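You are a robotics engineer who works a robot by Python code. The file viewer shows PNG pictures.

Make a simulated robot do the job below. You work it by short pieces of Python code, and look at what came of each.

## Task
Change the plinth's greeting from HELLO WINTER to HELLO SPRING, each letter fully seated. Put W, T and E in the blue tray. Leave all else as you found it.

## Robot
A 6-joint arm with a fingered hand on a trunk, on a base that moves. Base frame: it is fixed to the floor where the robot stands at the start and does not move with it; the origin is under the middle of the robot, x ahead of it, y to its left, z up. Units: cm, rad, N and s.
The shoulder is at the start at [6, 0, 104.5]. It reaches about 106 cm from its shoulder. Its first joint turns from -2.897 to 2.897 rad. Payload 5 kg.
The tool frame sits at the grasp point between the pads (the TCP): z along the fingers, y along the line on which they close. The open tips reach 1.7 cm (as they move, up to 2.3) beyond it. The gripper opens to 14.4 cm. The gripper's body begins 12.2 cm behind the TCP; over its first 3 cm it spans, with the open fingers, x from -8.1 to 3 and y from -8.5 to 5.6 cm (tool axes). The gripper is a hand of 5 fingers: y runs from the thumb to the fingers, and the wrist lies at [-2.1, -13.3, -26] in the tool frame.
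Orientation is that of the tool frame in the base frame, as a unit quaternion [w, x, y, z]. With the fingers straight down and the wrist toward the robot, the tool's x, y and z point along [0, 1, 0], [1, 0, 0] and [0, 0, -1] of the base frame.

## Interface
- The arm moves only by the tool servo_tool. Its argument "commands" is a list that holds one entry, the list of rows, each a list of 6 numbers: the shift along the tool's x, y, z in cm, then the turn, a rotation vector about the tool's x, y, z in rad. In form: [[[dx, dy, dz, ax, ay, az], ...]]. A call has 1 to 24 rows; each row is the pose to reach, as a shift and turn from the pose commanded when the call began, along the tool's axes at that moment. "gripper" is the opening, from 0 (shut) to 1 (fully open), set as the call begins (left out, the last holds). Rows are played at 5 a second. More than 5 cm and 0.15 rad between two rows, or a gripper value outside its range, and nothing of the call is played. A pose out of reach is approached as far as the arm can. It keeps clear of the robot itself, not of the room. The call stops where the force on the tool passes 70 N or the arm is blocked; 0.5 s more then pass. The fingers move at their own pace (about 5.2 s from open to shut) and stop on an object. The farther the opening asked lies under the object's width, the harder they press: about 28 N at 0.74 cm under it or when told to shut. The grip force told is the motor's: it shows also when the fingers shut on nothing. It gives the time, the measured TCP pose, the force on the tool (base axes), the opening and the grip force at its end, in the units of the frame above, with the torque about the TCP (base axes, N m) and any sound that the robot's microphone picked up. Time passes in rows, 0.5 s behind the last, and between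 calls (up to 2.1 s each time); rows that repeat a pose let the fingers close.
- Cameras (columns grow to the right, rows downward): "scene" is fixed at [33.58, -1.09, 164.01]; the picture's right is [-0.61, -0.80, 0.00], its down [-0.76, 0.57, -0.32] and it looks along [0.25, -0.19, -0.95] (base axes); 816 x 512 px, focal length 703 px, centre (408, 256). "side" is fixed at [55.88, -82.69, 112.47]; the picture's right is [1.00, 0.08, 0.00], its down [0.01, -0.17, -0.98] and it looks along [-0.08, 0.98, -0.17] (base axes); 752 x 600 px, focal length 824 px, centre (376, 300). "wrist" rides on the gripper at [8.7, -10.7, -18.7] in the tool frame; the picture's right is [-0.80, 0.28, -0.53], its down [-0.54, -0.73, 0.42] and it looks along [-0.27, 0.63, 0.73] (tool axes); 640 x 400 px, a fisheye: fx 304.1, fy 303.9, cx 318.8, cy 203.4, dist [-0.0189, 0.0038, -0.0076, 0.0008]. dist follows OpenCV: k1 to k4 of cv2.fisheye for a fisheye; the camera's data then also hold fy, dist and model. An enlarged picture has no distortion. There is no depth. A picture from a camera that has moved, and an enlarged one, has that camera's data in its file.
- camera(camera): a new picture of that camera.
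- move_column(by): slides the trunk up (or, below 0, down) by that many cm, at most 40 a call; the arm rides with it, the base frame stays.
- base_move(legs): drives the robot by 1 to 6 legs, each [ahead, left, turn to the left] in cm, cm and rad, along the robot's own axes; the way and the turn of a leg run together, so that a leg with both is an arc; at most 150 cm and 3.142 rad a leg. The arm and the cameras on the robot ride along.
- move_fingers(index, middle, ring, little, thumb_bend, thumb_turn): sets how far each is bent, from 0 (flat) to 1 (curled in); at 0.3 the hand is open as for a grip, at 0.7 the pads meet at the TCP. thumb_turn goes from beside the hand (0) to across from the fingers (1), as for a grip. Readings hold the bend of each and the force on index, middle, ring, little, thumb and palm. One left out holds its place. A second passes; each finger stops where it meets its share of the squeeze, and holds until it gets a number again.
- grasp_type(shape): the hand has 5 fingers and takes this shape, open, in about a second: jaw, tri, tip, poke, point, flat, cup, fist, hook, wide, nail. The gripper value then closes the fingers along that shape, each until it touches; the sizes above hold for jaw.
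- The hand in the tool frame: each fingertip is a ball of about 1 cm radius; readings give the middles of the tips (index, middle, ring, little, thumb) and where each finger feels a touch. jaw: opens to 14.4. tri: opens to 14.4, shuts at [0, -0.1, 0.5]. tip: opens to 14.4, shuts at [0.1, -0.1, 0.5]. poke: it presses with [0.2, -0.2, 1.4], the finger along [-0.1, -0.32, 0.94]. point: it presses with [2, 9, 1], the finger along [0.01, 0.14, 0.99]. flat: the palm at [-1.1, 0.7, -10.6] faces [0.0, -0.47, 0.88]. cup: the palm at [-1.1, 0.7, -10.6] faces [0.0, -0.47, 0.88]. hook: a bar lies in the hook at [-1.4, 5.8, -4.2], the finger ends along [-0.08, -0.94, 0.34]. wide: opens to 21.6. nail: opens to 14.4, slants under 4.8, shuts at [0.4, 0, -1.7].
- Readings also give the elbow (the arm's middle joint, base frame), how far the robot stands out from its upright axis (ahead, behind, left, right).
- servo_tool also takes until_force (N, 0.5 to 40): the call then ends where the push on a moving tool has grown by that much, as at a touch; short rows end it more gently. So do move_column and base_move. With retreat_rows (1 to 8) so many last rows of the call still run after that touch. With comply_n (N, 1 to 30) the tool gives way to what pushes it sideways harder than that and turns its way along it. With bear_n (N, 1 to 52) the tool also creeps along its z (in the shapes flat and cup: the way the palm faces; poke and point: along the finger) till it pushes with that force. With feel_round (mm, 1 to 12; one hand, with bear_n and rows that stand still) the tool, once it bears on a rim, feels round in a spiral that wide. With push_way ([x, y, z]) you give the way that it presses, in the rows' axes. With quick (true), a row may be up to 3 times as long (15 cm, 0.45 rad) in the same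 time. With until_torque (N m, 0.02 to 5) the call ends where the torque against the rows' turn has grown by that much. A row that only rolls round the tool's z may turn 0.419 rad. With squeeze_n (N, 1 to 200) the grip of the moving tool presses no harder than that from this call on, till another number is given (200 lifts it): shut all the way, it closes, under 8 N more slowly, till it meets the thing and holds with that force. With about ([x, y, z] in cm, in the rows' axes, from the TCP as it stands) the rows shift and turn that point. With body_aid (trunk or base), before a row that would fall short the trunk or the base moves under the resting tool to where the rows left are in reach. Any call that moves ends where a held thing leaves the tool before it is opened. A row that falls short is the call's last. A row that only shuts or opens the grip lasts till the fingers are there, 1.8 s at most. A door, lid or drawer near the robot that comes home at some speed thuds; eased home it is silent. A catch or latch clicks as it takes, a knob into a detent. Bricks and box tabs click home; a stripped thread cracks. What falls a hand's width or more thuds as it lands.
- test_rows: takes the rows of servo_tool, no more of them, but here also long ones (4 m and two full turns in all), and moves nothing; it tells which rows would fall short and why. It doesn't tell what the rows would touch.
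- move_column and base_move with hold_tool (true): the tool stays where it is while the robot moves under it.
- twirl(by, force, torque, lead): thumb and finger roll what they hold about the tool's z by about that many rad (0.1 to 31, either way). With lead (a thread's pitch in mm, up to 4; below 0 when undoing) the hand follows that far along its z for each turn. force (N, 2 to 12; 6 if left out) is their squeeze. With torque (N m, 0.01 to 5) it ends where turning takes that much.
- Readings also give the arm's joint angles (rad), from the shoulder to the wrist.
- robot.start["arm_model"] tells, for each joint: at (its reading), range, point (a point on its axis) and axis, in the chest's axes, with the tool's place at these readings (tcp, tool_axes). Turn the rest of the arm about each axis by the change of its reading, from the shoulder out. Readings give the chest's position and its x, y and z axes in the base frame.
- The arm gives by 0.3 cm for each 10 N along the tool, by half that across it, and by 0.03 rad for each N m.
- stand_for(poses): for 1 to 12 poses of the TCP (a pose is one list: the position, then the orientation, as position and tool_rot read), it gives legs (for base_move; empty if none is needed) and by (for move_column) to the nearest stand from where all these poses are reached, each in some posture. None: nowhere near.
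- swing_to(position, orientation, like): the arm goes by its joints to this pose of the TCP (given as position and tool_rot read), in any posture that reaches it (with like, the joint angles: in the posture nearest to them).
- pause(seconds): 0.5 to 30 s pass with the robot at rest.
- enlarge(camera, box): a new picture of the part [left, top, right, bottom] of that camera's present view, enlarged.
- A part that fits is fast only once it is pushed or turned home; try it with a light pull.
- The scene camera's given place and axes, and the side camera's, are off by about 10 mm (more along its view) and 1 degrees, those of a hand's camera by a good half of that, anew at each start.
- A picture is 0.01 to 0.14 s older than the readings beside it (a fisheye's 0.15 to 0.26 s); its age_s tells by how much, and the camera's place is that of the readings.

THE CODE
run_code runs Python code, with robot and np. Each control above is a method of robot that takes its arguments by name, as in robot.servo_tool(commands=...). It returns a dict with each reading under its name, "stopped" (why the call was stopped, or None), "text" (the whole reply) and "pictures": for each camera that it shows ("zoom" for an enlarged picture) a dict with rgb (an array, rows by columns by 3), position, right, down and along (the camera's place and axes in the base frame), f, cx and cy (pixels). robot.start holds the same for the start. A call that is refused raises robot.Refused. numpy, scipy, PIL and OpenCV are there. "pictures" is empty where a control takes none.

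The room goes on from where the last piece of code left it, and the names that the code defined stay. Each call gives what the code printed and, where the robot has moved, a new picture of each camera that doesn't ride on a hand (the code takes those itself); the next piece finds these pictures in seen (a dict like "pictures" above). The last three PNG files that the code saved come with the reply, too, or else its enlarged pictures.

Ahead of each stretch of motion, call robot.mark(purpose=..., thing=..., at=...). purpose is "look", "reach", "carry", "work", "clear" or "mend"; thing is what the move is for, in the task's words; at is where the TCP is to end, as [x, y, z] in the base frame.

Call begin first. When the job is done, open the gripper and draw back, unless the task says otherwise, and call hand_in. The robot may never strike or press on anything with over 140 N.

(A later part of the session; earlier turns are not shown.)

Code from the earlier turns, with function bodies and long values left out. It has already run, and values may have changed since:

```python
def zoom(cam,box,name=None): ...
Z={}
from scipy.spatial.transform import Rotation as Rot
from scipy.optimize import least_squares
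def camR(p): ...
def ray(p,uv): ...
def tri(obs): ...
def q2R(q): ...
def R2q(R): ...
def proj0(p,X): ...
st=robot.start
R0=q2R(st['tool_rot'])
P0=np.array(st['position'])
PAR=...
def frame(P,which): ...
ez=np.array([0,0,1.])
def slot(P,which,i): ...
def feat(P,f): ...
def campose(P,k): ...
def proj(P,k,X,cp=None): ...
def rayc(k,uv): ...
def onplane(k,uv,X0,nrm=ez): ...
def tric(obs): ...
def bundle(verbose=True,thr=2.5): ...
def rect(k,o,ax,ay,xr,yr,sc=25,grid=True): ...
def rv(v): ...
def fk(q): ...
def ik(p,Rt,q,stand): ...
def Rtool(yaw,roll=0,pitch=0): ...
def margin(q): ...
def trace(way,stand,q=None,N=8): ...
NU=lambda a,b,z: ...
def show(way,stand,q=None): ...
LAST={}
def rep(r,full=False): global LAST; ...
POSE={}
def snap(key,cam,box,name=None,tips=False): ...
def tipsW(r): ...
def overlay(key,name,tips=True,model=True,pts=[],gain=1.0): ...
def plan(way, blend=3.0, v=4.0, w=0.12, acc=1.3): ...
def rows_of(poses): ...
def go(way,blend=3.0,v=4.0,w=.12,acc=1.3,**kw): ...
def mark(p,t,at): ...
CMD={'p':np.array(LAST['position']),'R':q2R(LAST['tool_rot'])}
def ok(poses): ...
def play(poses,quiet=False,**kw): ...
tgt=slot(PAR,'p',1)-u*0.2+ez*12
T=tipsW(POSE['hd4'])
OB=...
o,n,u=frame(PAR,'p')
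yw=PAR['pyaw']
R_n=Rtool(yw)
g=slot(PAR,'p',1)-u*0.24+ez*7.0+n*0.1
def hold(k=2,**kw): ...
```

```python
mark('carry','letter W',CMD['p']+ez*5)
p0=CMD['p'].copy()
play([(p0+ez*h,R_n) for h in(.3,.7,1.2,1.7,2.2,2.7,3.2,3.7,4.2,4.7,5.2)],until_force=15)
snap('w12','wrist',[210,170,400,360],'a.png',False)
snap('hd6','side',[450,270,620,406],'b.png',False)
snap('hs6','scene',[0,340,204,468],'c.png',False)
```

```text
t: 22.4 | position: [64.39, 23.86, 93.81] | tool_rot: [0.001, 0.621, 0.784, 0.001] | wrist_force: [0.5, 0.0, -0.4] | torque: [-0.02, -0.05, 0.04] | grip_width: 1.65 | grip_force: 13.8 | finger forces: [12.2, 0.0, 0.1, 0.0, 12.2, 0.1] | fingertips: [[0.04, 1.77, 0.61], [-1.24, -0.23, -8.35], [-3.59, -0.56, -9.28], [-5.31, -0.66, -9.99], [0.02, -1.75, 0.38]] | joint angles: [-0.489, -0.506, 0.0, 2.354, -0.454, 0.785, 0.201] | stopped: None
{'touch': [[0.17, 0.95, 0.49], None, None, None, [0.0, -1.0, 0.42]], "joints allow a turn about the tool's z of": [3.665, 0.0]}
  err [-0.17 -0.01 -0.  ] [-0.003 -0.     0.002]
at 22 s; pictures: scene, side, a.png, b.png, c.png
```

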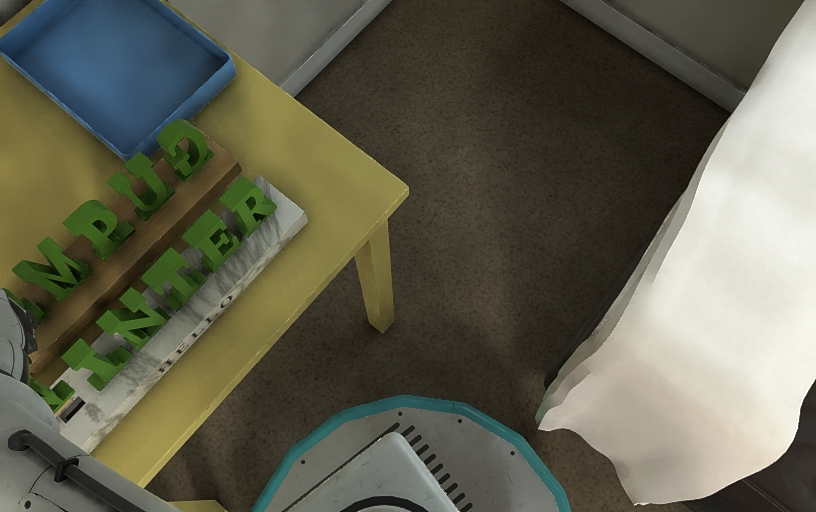

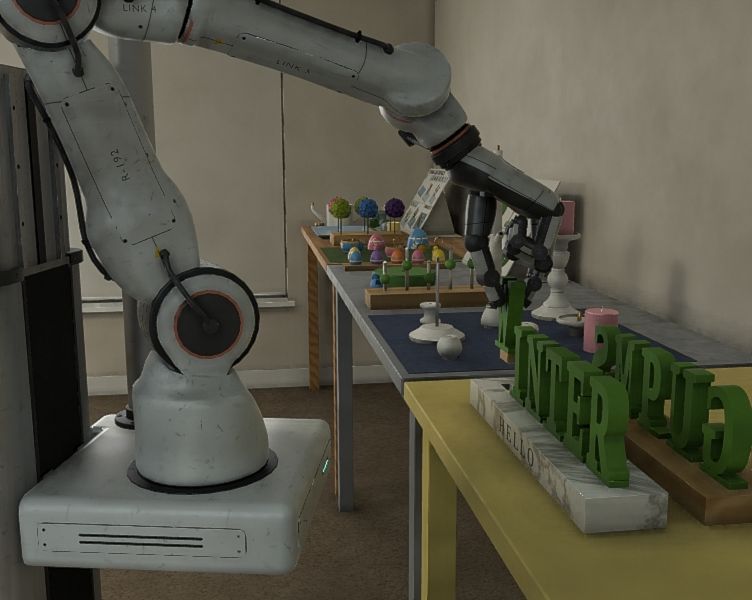

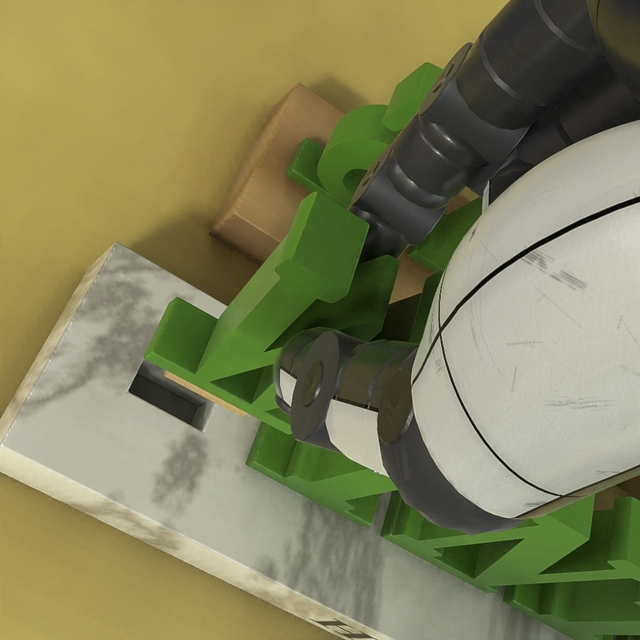

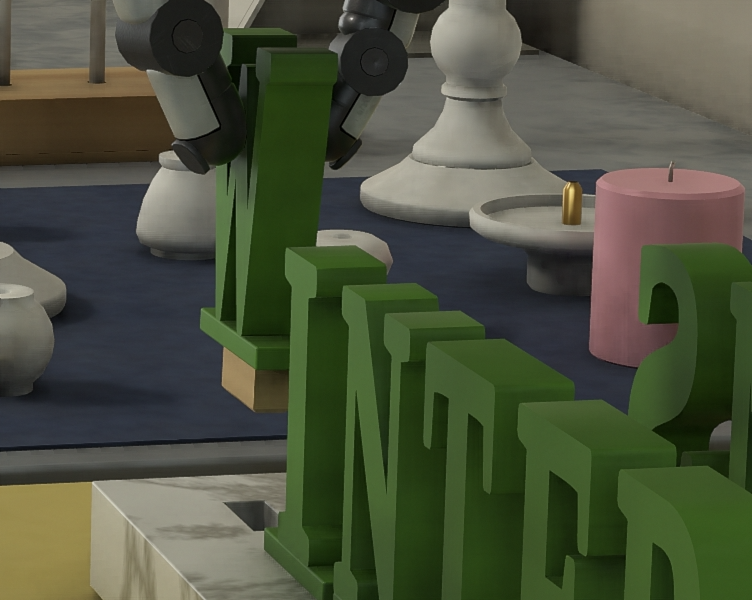

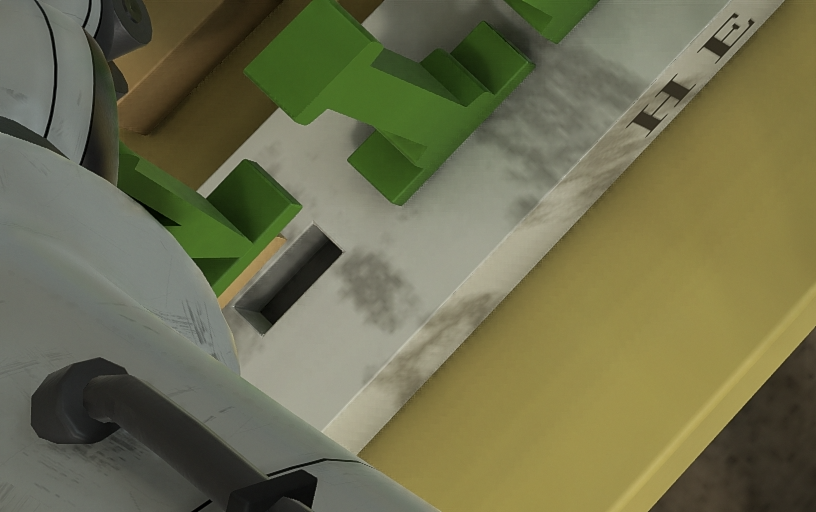

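```python
s1=slot(PAR,'p',1)
def nuz(X,ref): d=np.array(X)-ref;return np.array([d@n,d@u,d[2]])
for k,uvs in(('hs6',[(235,307),(315,223),(343,252),(263,336)]),('w12',[(128,393),(203,432)])):
    print(k,[nuz(onplane(k,uv,PAR['pz']),s1)[:2].round(2) for uv in uvs])
TEN=dict(a=0.5,b=1.45,l=1.5)
def LP(name,T=None):
    T=T or TEN
    if not isinstance(name,str): return np.array(name,float)
    sn={'f':-1,'b':1}[name[1]];su={'l':1,'r':-1}[name[2]];top=name[3]=='t'
    if name[0]=='F': return np.array([sn*PAR['t'],su*PAR['w'],PAR['hf']*top])
    return np.array([sn*T['a'],su*T['b'],0 if top else -T['l']])
def fitpose(obs,guess,ten=False,ref=None,flip=False):
    B=np.array([n,u,ez]).T
    def res(x):
        T=dict(zip('abl',x[6:])) if ten else TEN
        R=B@rv(x[3:6])
        r=[proj(PAR,k,guess+B@x[:3]+R@LP(f,T))-uv for k,f,uv in obs]
        return np.r_[np.concatenate(r),x[3:6]*2]
    s=least_squares(res,[0]*6+([.5,1.45,1.5] if ten else []),loss='soft_l1',f_scale=2)
    x=s.x;X=guess+B@x[:3];R=B@rv(x[3:6])
    sd=1.5*np.sqrt(np.diag(np.linalg.pinv(s.jac.T@s.jac)))
    ref=guess if ref is None else ref
    print('foot',nuz(X,ref).round(2),'tenon tip',nuz(X-R[:,2]*TEN['l'],ref).round(2),'rot(n,u,z)',x[3:].round(3),'sd',sd.round(3));print('res',s.fun[:-3].round(0).reshape(-1,2).tolist())
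    return X,R
X,R=fitpose([('hd6','Fflb',(200,329)),('hd6','Fflt',(202,308)),('hd6','Ffrb',(253,370)),('hd6','Ffrt',(255,348)),('hd6','Tflb',(221,387)),('hd6','Tfrb',(254,412)),('hd6',(.95,2.6,9.28),(297,30)),
('w12','Fflt',(146,352)),('w12','Fblt',(177,296)),('w12',(.95,2.6,9.28),(314,191)),('w12','Tflb',(164,376)),('w12','Tfrb',(243,416)),
('hs6','Ffrb',(303,207)),('hs6','Fbrt',(246,159)),('hs6','Tfrb',(287,239)),('hs6','Tflb',(220,309))],s1+ez*5,ten=True,ref=s1)
print(nuz(LAST['position'],s1))
snap('s7','scene',[0,0,272,170.67])
print([nuz(tric(o_)[0],0).round(1) for o_ in([('s4',(372,470)),('w2',(467,262))],[('s4',(-8,135)),('w2',(566,129))],[('s4',(695,168)),('w8',(513,163))],[('s4',(711,222)),('w8',(495,181))])])
print([nuz(onplane('s4',uv,78.5),0).round(1) for uv in[(35,172),(640,160),(235,5)]])
```

```text
hs6 [array([0.55, 1.5 ]), array([ 0.58, -1.59]), array([-0.67, -1.54]), array([-0.69,  1.54])]
w12 [array([-0.69,  1.62]), array([-0.67, -1.51])]
foot [-0.21  0.07  5.08] tenon tip [-0.28  0.04  3.58] rot(n,u,z) [-0.02   0.044  0.009  0.499  1.463  1.555] sd [0.023 0.026 0.026 0.007 0.012 0.007 0.043 0.038 0.045]
res [[0.0, 2.0], [-1.0, 2.0], [2.0, -1.0], [1.0, -1.0], [2.0, 2.0], [-1.0, -0.0], [-16.0, 1.0], [8.0, 1.0], [2.0, 3.0], [3.0, -3.0], [3.0, 0.0], [1.0, 0.0], [-0.0, 2.0], [-1.0, 3.0], [0.0, 3.0], [-11.0, 16.0]]
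[-0.06919937 -0.20892432 12.1968267 ]
[array([ 87.5, -17.5,  81.5]), array([112.6, -17.9,  82.5]), array([ 87.3, -37.8,  81.7]), array([ 84.7, -36.3,  81.8])]
[array([113.5, -18.5,  78.5]), array([ 91.9, -37.4,  78.5]), array([113.4, -31.1,  78.5])]
at 22 s; pictures: 156_zoom.png
```

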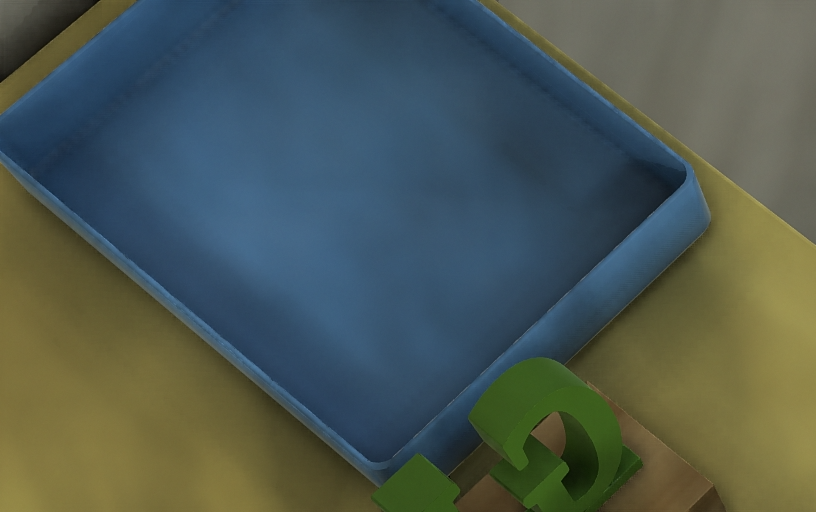

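```python
TEN=dict(a=0.52,b=1.47,l=1.55)
NU=lambda a,b,z: n*a+u*b+ez*z
ZF=78.5
def lay_arc(hc,xr,nn,u0,roll,th0,thend=np.pi/2,N=10):
    # hc: pinch height over the foot's underside, xr: pinch offset to the right
    C=[(hc+TEN['l'],TEN['b']-xr),(hc,PAR['w']-xr)]
    dep=lambda t:max(a*np.cos(t)+b*np.sin(t) for a,b in C)
    R=Rtool(yw,roll);off=-R[:,2]*0.5
    ths=np.linspace(th0,thend,N+1);uu=u0;out=[(NU(nn,uu,ZF+dep(th0))+off,R)]
    for a,b in zip(ths[:-1],ths[1:]):
        uu-=1.1*dep((a+b)/2)*(b-a);out.append((NU(nn,uu,ZF+dep(b))+off,R))
    return out
arc=lay_arc(6.6,0.24,104.9,-23.5,0.35,0.35)
print([nuz(p,0).round(1) for p,_ in arc])
Rr=arc[0][1]
ps=plan([(CMD['p']+ez*9+n*1.5,R_n),(NU(92,-20,101),Rtool(yw,.25)),(arc[0][0]+ez*5-n*1,Rr),(arc[0][0]+ez*0.8,Rr)],blend=[3,6,3])
print(len(ps),ok(ps[1::2]+arc[::2]))
mark('carry','letter W',arc[-1][0])
play(ps)
snap('w13','wrist',[180,140,420,380],'a.png',False)
snap('s8','scene',[0,0,272,170.67],'b.png')
```

```text
[array([104.9, -23.7,  87. ]), array([104.9, -24.7,  86.8]), array([104.9, -25.8,  86.4]), array([104.9, -26.7,  85.9]), array([104.9, -27.6,  85.3]), array([104.9, -28.4,  84.7]), array([104.9, -29.2,  84.2]), array([104.9, -29.8,  83.6]), array([104.9, -30.4,  82.9]), array([104.9, -30.9,  82.2]), array([104.9, -31.3,  81.4])]
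19 every row is in reach
t: 27.2 | position: [107.52, 1.33, 87.78] | tool_rot: [-0.134, 0.611, 0.772, 0.11] | wrist_force: [0.3, -0.5, 0.2] | torque: [-0.04, -0.01, -0.03] | grip_width: 1.65 | grip_force: 14.2 | finger forces: [12.1, 0.1, 0.1, 0.0, 12.1, 0.0] | fingertips: [[0.04, 1.77, 0.61], [-1.24, -0.23, -8.35], [-3.59, -0.56, -9.28], [-5.31, -0.66, -9.99], [0.02, -1.75, 0.38]] | joint angles: [0.264, 0.885, 0.0, 0.833, 0.323, 1.22, -0.942] | stopped: None
{'touch': [[0.06, 1.13, 0.53], None, None, None, [-0.04, -0.98, 0.38]], "joints allow a turn about the tool's z of": [1.222, -0.349]}
  err [-0.01  0.18 -0.07] [-0.006 -0.001 -0.   ]
at 27 s; pictures: scene, side, a.png, b.png
```

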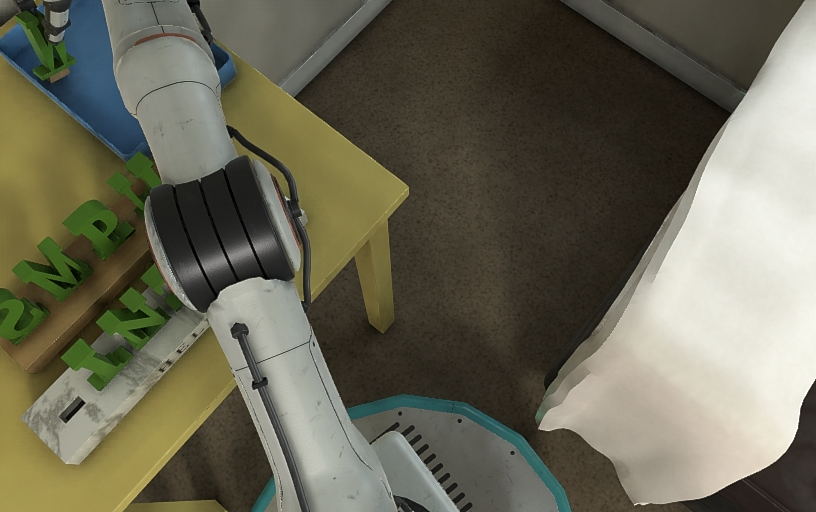

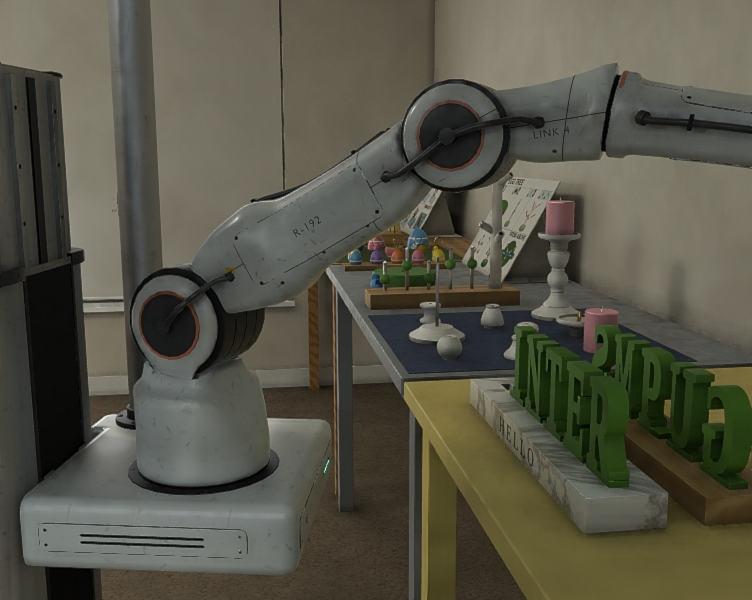

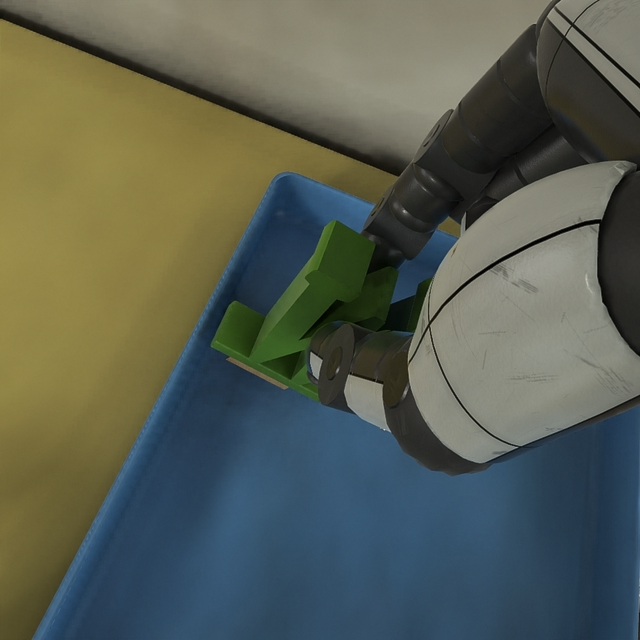

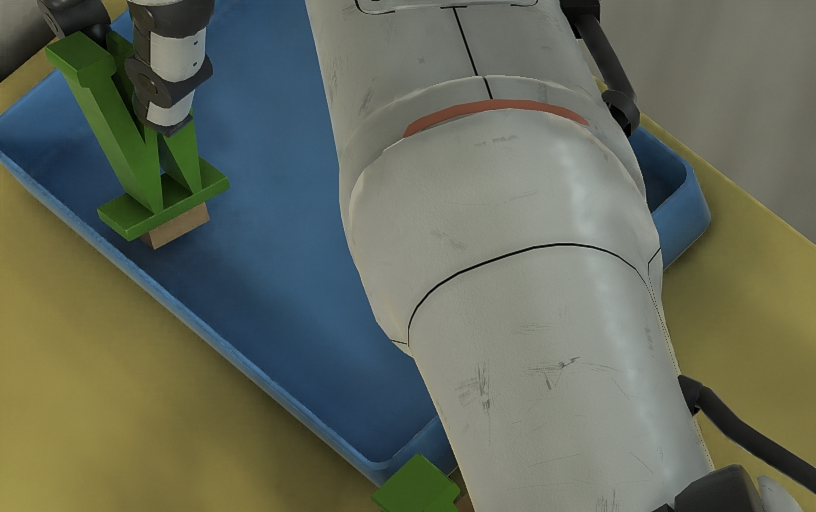

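```python
PIT=-0.06
Rl=Rtool(yw,0.35,PIT)
ps=[(p-u*0.4,Rl) for p,_ in arc];ps.append((ps[-1][0]-ez*0.4,Rl))
play(ps,gripper=0,squeeze_n=6,until_force=4)
print(nuz(LAST['position'],0))
snap('w13','wrist',[180,140,420,380],'a.png',False)
snap('s8','scene',[0,0,272,170.67],'b.png')
```

```text
t: 32.2 | position: [109.24, -6.44, 82.05] | tool_rot: [-0.12, 0.613, 0.77, 0.132] | wrist_force: [-0.3, 0.4, 0.8] | torque: [0.03, 0.0, 0.01] | grip_width: 1.56 | grip_force: 5.9 | finger forces: [5.8, 0.0, 0.0, 0.1, 5.1, 0.1] | fingertips: [[0.06, 1.58, 0.56], [-1.24, -0.23, -8.35], [-3.59, -0.56, -9.28], [-5.31, -0.66, -9.99], [0.06, -1.64, 0.35]] | joint angles: [0.367, 1.059, 0.0, 0.686, 0.407, 1.223, -1.079] | stopped: stopped in row 12: the force on the tool changed by as much as was asked; the commanded pose now lies on the row's line, as far along as the tool got
{'touch': [[0.12, 1.14, 0.54], None, None, None, [0.05, -0.91, 0.46]], "joints allow a turn about the tool's z of": [1.222, -0.175], 'stopped in row 12': "the force on the tool changed by as much as was asked; the commanded pose now lies on the row's line, as far along as the tool got"}
[104.81186306 -31.45353018  82.05      ]
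at 32 s; pictures: scene, side, a.png, b.png
```

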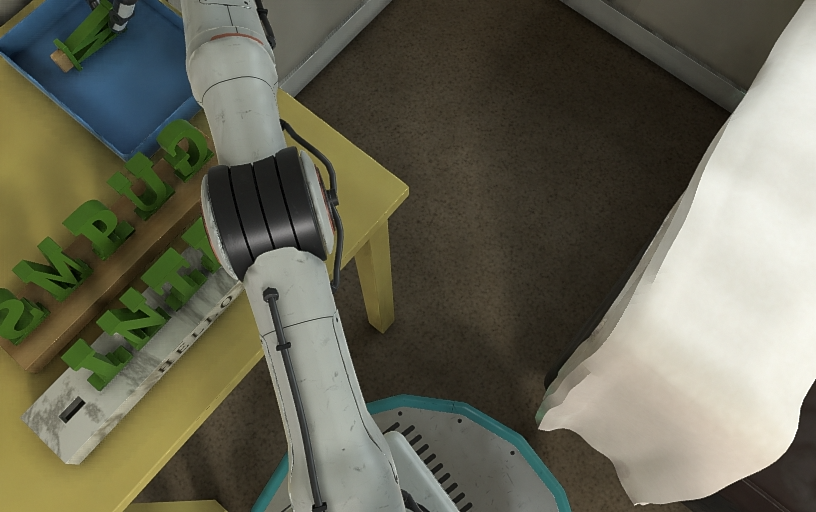

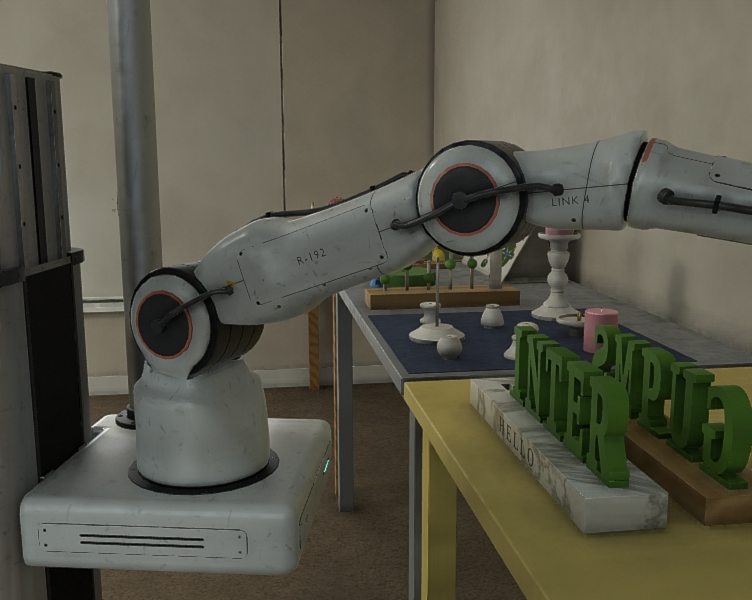

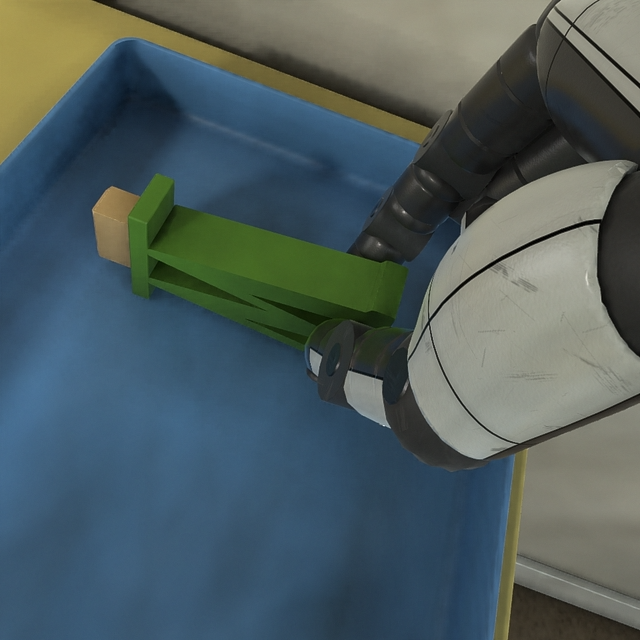

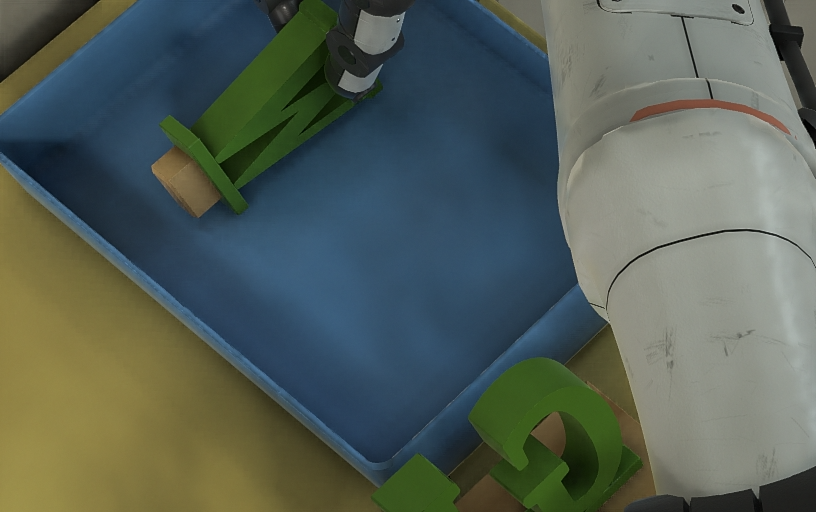

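```python
mark('clear','letter W',CMD['p']+ez*6)
CMD['R']=q2R(LAST['tool_rot'])
hold(1,gripper=0.3)
R_g=Rtool(yw,0,PIT)
def grip_pose(w,i,xr,hc,R=None):
    R=R_g if R is None else R
    return slot(PAR,w,i)-u*xr+ez*hc-R@np.array([0.03,0,0.5])
g=grip_pose('p',4,0,7.7)
mark('reach','letter T',g)
go([(CMD['p']+ez*8-n*1.5,Rl),(NU(92,-24,96),Rtool(yw,.2,PIT)),(g+ez*7+n*.5,R_g),(g+ez*3.3,R_g)],blend=[3,6,3])
snap('w14','wrist',[170,110,430,370]);overlay('w14','a.png')
snap('hd7','side',[470,270,630,398],'b.png',True)
```

```text
t: 33.9 | position: [109.45, -6.39, 82.03] | tool_rot: [-0.12, 0.613, 0.77, 0.132] | wrist_force: [0.4, -0.8, 0.7] | torque: [0.02, 0.0, -0.04] | grip_width: 4.32 | grip_force: 0.0 | finger forces: [0.0, 0.0, 0.1, 0.1, 0.1, 0.0] | fingertips: [[0.1, 3.22, 0.61], [-1.12, -0.45, -7.06], [-3.63, -0.89, -8.04], [-5.07, -1.22, -8.9], [0.05, -3.3, 0.35]] | joint angles: [0.367, 1.065, 0.0, 0.677, 0.405, 1.227, -1.079] | stopped: None
{'mean force': [-0.09, -0.01, 0.29], "joints allow a turn about the tool's z of": [1.222, -0.175]}
  err [ 0.21  0.05 -0.02] [0. 0. 0.]
t: 38.1 | position: [68.83, 6.13, 93.32] | tool_rot: [0.019, 0.62, 0.784, 0.025] | wrist_force: [0.4, 0.0, -1.2] | torque: [0.01, 0.02, -0.01] | grip_width: 4.32 | grip_force: 0.0 | finger forces: [0.0, 0.0, 0.0, 0.0, 0.1, 0.1] | fingertips: [[0.1, 3.22, 0.61], [-1.25, -0.62, -6.69], [-3.6, -1.05, -7.72], [-5.18, -1.2, -8.87], [0.05, -3.3, 0.35]] | joint angles: [0.208, -0.483, 0.0, 2.379, 0.286, 0.749, -0.93] | stopped: None
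{"joints allow a turn about the tool's z of": [0.0, -1.745]}
  err [0.15 0.22 0.21] [-0.003  0.001  0.   ]
w14 tip [375.1 294.6] 23.9
w14 tip [327.9 442.6] 28.8
hd7 tip [578.2 292.4] 42.9
hd7 tip [310.  308.2] 43.3
at 38 s; pictures: scene, side, a.png, b.png
```

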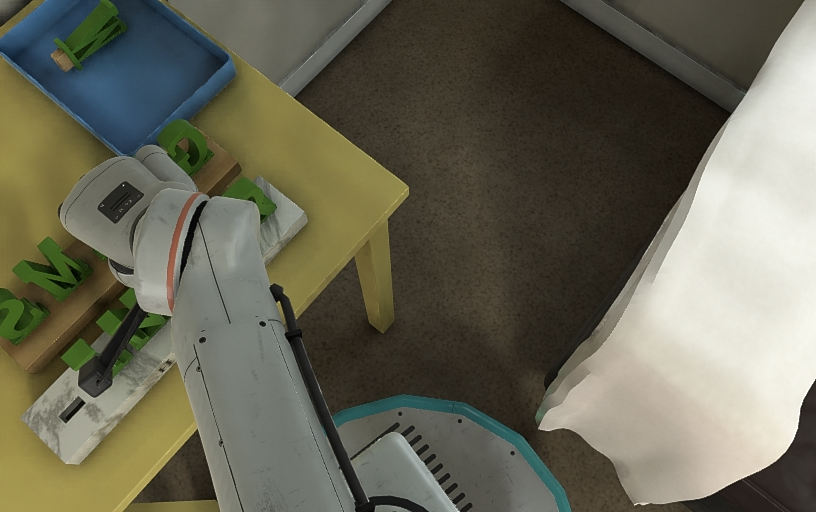

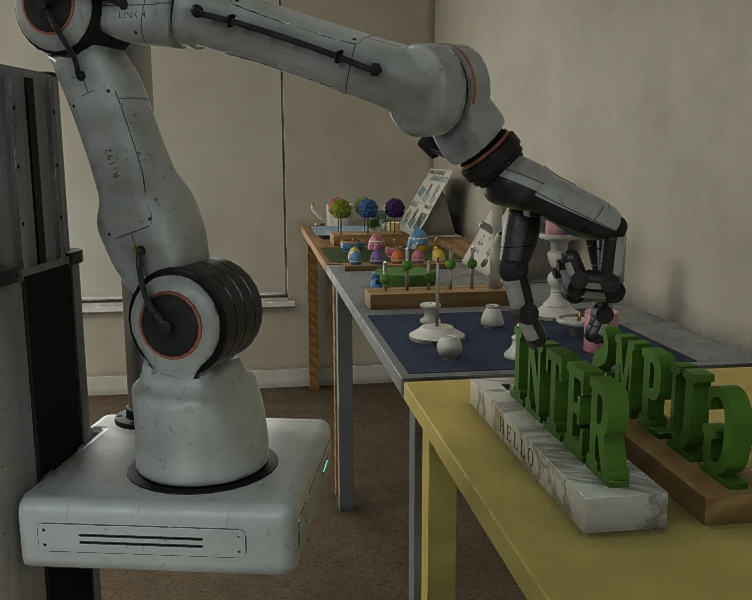

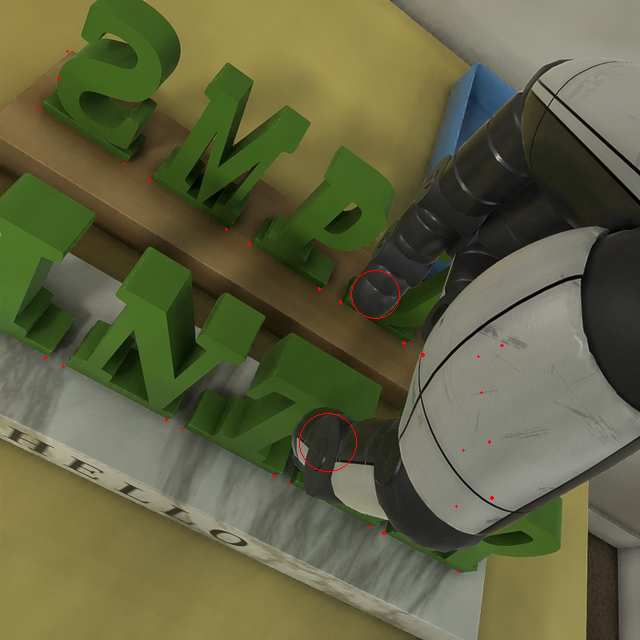

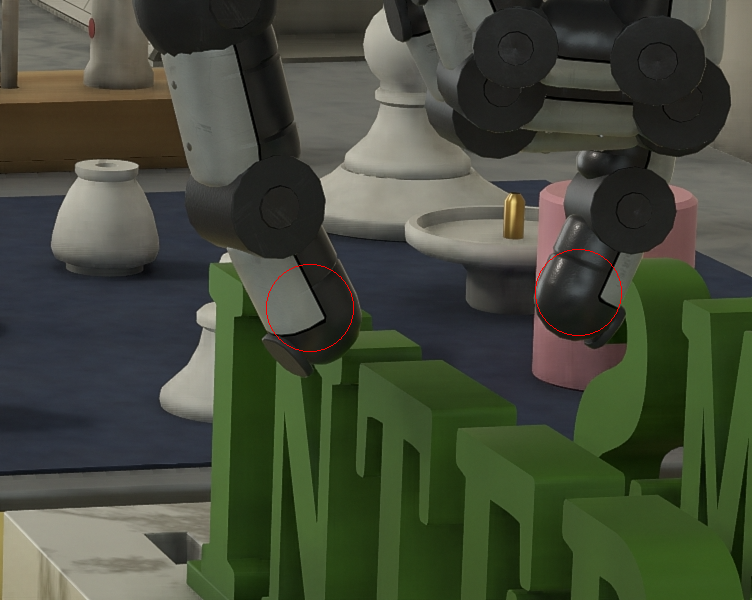

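```python
KT='fingertips at the last pose, as now bent (base frame)'
def sync(verbose=True):
    rng=np.random.default_rng(0)
    f=lambda row:np.mean(robot.test_rows(commands=[[list(map(float,row))]])[KT],0)
    M=np.array([(f([*(e*100),0,0,0])-f([*(-e*100),0,0,0]))/200 for e in np.eye(3)]).T
    U,s,Vt=np.linalg.svd(M);R=U@Vt;ps=[]
    for a in [np.zeros(3)]+list(np.eye(3)*np.pi):
        for j in range(2):
            d=rng.uniform(-1,1,3);ps.append(f([*d,*a])-R@d)
    p=np.mean(ps,0)
    if verbose: print('sync',(p-CMD['p']).round(2),Rot.from_matrix(CMD['R'].T@R).as_rotvec().round(4),'measured-cmd',(np.array(LAST['position'])-p).round(2))
    return p,R
import time;t0=time.time();p_,R_=sync();print(time.time()-t0)
snap('w14','wrist',[170,110,430,370]);overlay('w14','a.png');print(Z['w14']['position'],np.array(LAST['position'])+q2R(LAST['tool_rot'])@R0.T@(st['pictures']['wrist']['position']-P0))
snap('hd7','side',[470,270,630,398],'b.png',True)
```

```text
sync [ 0.13  0.05 -0.13] [-0.0041 -0.0007  0.0021] measured-cmd [0.02 0.17 0.34]
5.646258592605591
w14 tip [375.1 294.6] 23.9
w14 tip [327.9 442.6] 28.8
[ 55.38  11.77 111.07] [ 55.12171048  11.65024904 111.43544504]
hd7 tip [578.2 292.4] 42.9
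hd7 tip [310.  308.2] 43.3
at 38 s; pictures: scene, side, a.png, b.png
```

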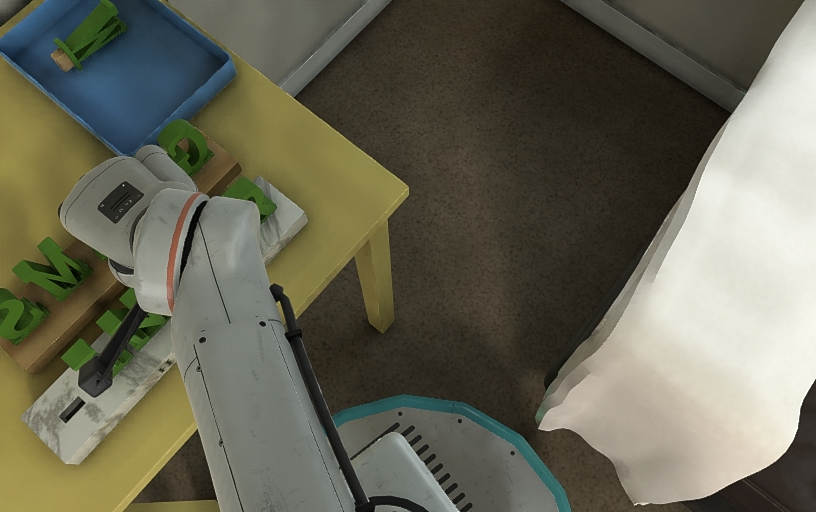

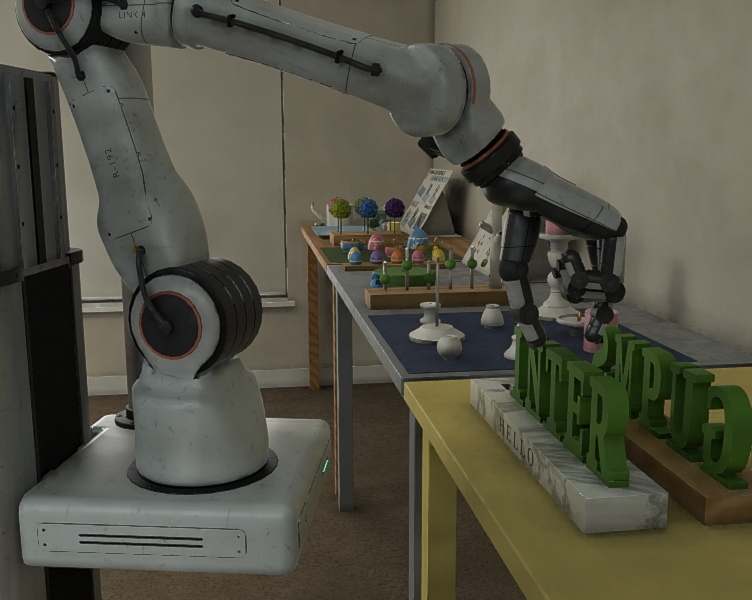

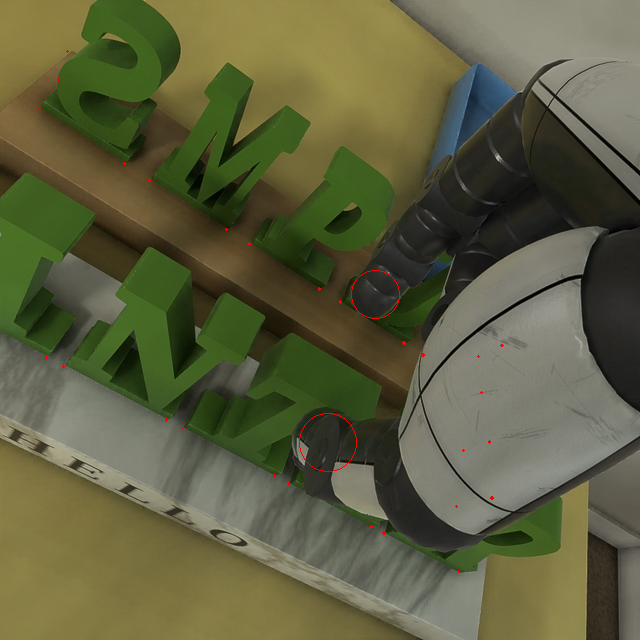

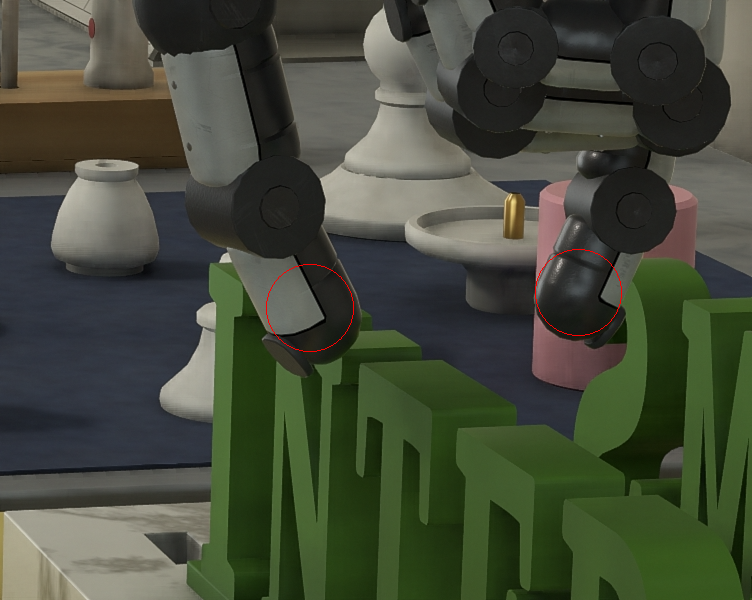

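```python
CMD['p'],CMD['R']=p_,R_
go([(g,R_g)],v=2,gripper=0.25)
hold(1,gripper=0,squeeze_n=14)
snap('w15','wrist',[210,170,400,360],'a.png')
mark('carry','letter T',NU(98.6,-31,81.5))
p0=CMD['p'].copy()
if 1.4<LAST['grip_width']<2.1:
    play([(p0+ez*h,R_g) for h in(.3,.8,1.4,2.2,3.2,4.0,4.3)])
snap('w16','wrist',[210,170,400,360],'b.png')
snap('hd8','side',[480,300,650,436],'c.png')
```

```text
t: 39.2 | position: [68.75, 6.01, 89.8] | tool_rot: [0.019, 0.62, 0.784, 0.025] | wrist_force: [0.6, 0.0, 0.9] | torque: [0.02, -0.02, 0.0] | grip_width: 3.37 | grip_force: 0.1 | finger forces: [0.0, 0.1, 0.0, 0.0, 0.0, 0.0] | fingertips: [[0.11, 2.79, 0.56], [-1.25, -0.62, -6.69], [-3.51, -0.97, -7.86], [-5.12, -1.23, -8.8], [0.03, -2.98, 0.43]] | joint angles: [0.213, -0.456, 0.0, 2.443, 0.384, 0.656, -0.993] | stopped: None
{"joints allow a turn about the tool's z of": [0.0, -1.745]}
  err [ 0.07  0.1  -0.01] [-0.003  0.001  0.   ]
t: 40.9 | position: [68.74, 6.02, 89.81] | tool_rot: [0.019, 0.619, 0.784, 0.026] | wrist_force: [-0.1, -0.6, -0.1] | torque: [0.0, -0.01, 0.0] | grip_width: 1.46 | grip_force: 14.2 | finger forces: [12.7, 0.1, 0.1, 0.1, 12.6, 0.0] | fingertips: [[0.07, 1.67, 0.56], [-1.11, -0.5, -7.64], [-3.48, -0.96, -8.68], [-5.11, -0.96, -9.5], [0.0, -1.75, 0.39]] | joint angles: [0.213, -0.457, 0.0, 2.443, 0.382, 0.656, -0.993] | stopped: None
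{'mean force': [0.04, -0.1, 0.11], 'touch': [[0.03, 0.91, 0.43], None, None, None, [0.06, -0.99, 0.5]], "joints allow a turn about the tool's z of": [0.0, -1.745]}
  err [ 0.06  0.11 -0.  ] [-0.004  0.002 -0.001]
t: 42.6 | position: [68.69, 5.95, 94.12] | tool_rot: [0.02, 0.619, 0.784, 0.026] | wrist_force: [0.6, -0.3, -0.7] | torque: [0.01, -0.02, 0.02] | grip_width: 1.55 | grip_force: 14.3 | finger forces: [13.2, 0.0, 0.0, 0.0, 13.2, 0.0] | fingertips: [[0.06, 1.76, 0.57], [-1.21, -0.36, -8.27], [-3.54, -0.63, -9.35], [-5.18, -0.77, -10.0], [0.0, -1.75, 0.39]] | joint angles: [0.213, -0.497, 0.0, 2.36, 0.265, 0.78, -0.925] | stopped: None
{'touch': [[0.07, 1.0, 0.47], None, None, None, [0.0, -1.01, 0.51]], "joints allow a turn about the tool's z of": [0.0, -1.745]}
  err [0.01 0.04 0.01] [-0.006  0.001 -0.001]
at 43 s; pictures: scene, side, a.png, b.png, c.png
```

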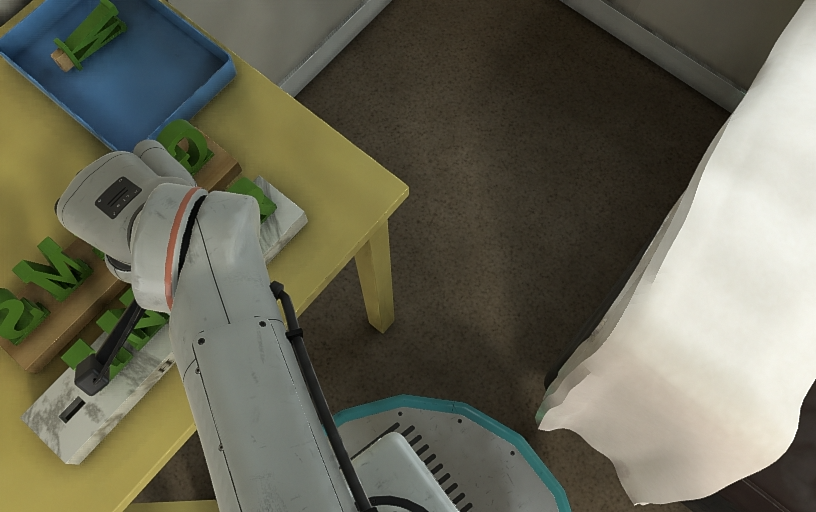

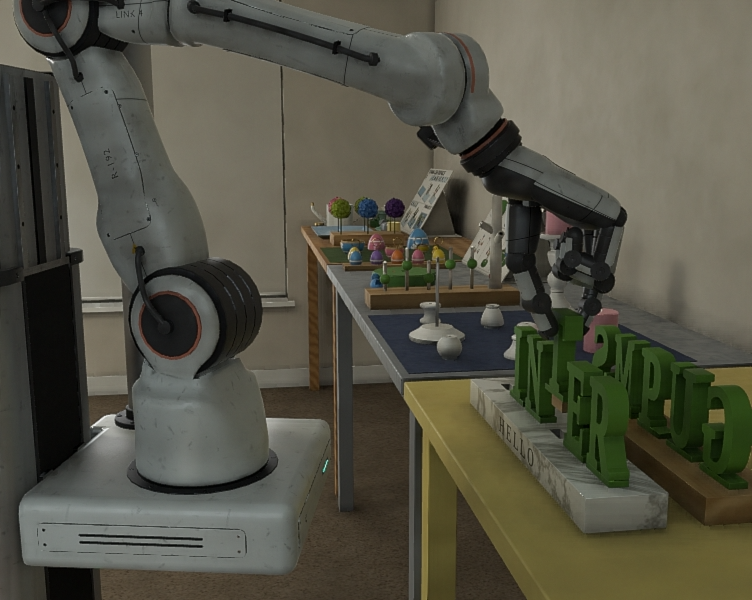

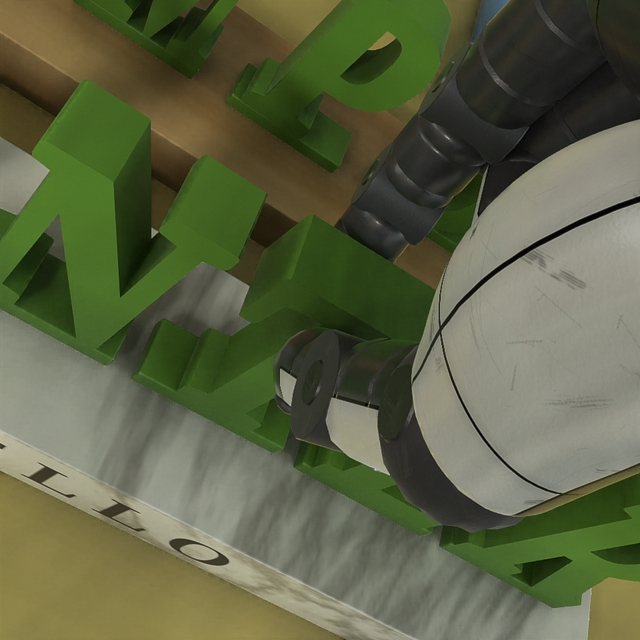

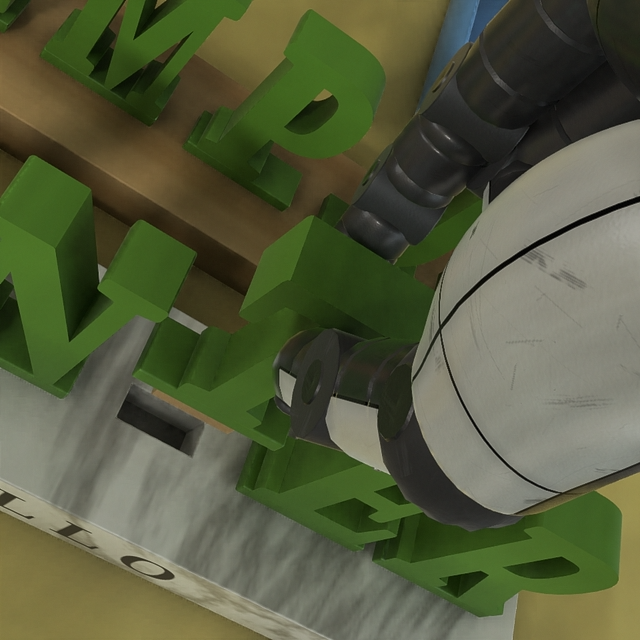

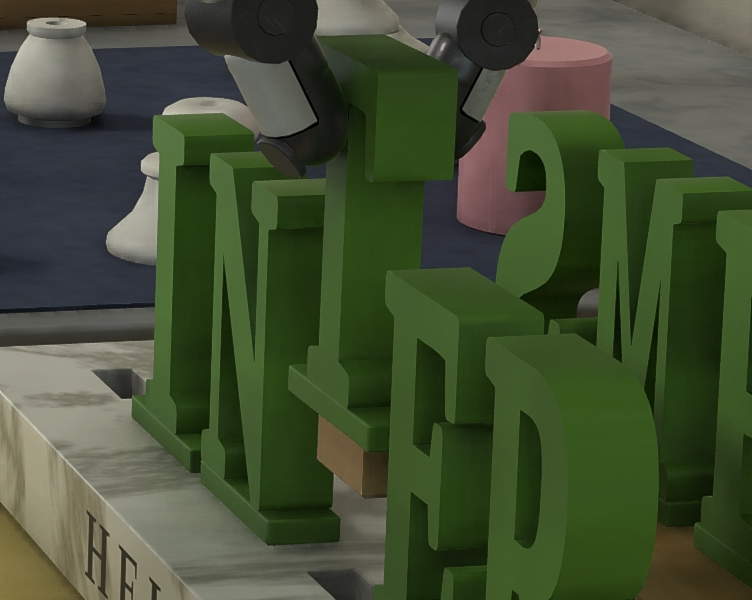

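```python
s4=slot(PAR,'p',4)
fitpose([('hd8','Fflb',(288,389)),('hd8','Fflt',(289,367)),('hd8','Ffrb',(365,451)),('hd8','Tflb',(318,460)),('hd8','Tfrb',(362,498)),
('w16','Fflb',(133,377)),('w16','Fblt',(165,317)),('w16','Ffrb',(277,451)),('w16','Tflb',(152,395)),('w16','Tfrb',(226,434))],s4+ez*4.3,ref=s4)
print('socket',[nuz(onplane('w16',uv,PAR['pz']),s4)[:2].round(2) for uv in[(117,418),(192,457),(204,423)]],nuz(onplane('hd8',(306,572),PAR['pz']),s4).round(2))
print('W',[nuz(onplane('s8',uv,78.6),0).round(1) for uv in[(382,88),(241,214)]])
def to_tray(name,hc,xr,nn,thend=np.pi/2):
    arc=lay_arc(hc,xr,nn,-24.0,0.35,0.35,thend)
    arc=[(p,Rl) for p,_ in arc]
    top=93.0+hc+TEN['l']+.5
    up=CMD['p'].copy();up[2]=top+1.5
    mark('carry',name,arc[-1][0])
    go([(up+n*1,R_g),(NU(min(nn-2,94),-23.5,top),Rtool(yw,.28,PIT)),(arc[0][0]+ez*0.8,Rl)],blend=[3,6])
    play(arc[1:],gripper=0,squeeze_n=6,until_force=4)
    print(nuz(LAST['position'],0))
    snap('w13','wrist',[180,140,420,380],'a.png',False)
to_tray('letter T',7.7,0,98.2)
```

```text
foot [0.   0.03 4.39] tenon tip [-0.05  0.02  2.84] rot(n,u,z) [-0.007  0.032  0.009] sd [0.024 0.032 0.03  0.009 0.026 0.009]
res [[-2.0, 2.0], [-1.0, -1.0], [-0.0, 1.0], [-3.0, 3.0], [-3.0, -0.0], [2.0, -2.0], [2.0, -1.0], [-0.0, -2.0], [2.0, -1.0], [3.0, -2.0]]
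socket [array([-0.79,  1.59]), array([-0.79, -1.52]), array([ 0.5 , -1.46])] [-0.75  1.36  0.  ]
W [array([104.2, -32.3,  78.6]), array([104.1, -23.2,  78.6])]
t: 47.0 | position: [101.21, -0.81, 89.11] | tool_rot: [-0.117, 0.616, 0.768, 0.128] | wrist_force: [-0.4, 0.5, -0.4] | torque: [0.0, 0.02, -0.01] | grip_width: 1.58 | grip_force: 14.0 | finger forces: [13.1, 0.1, 0.0, 0.1, 13.1, 0.1] | fingertips: [[0.06, 1.76, 0.57], [-1.21, -0.36, -8.27], [-3.54, -0.63, -9.35], [-5.18, -0.77, -10.0], [0.0, -1.75, 0.39]] | joint angles: [0.328, 0.623, 0.0, 1.255, 0.499, 1.066, -1.1] | stopped: None
{'touch': [[0.1, 1.03, 0.51], None, None, None, [0.08, -1.01, 0.46]], "joints allow a turn about the tool's z of": [1.745, -0.873]}
  err [0.08 0.07 0.15] [ 0.003 -0.006  0.004]
t: 52.1 | position: [103.14, -9.27, 81.54] | tool_rot: [-0.118, 0.615, 0.768, 0.133] | wrist_force: [-1.0, 0.1, -0.7] | torque: [0.03, -0.01, 0.0] | grip_width: 1.51 | grip_force: 6.1 | finger forces: [5.8, 0.1, 0.0, 0.1, 5.7, 0.0] | fingertips: [[0.09, 1.93, 0.56], [-1.21, -0.36, -8.27], [-3.54, -0.63, -9.35], [-5.18, -0.77, -10.0], [0.0, -1.75, 0.39]] | joint angles: [0.436, 0.85, 0.0, 1.066, 0.527, 1.127, -1.244] | stopped: None
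{'touch': [[0.12, 1.1, 0.51], None, None, None, [0.04, -0.97, 0.51]], "joints allow a turn about the tool's z of": [1.745, -0.524]}
  err [ 0.02  0.04 -0.1 ] [-0.003  0.002  0.001]
[ 98.22371529 -32.80082705  81.54      ]
at 52 s; pictures: scene, side, a.png
```

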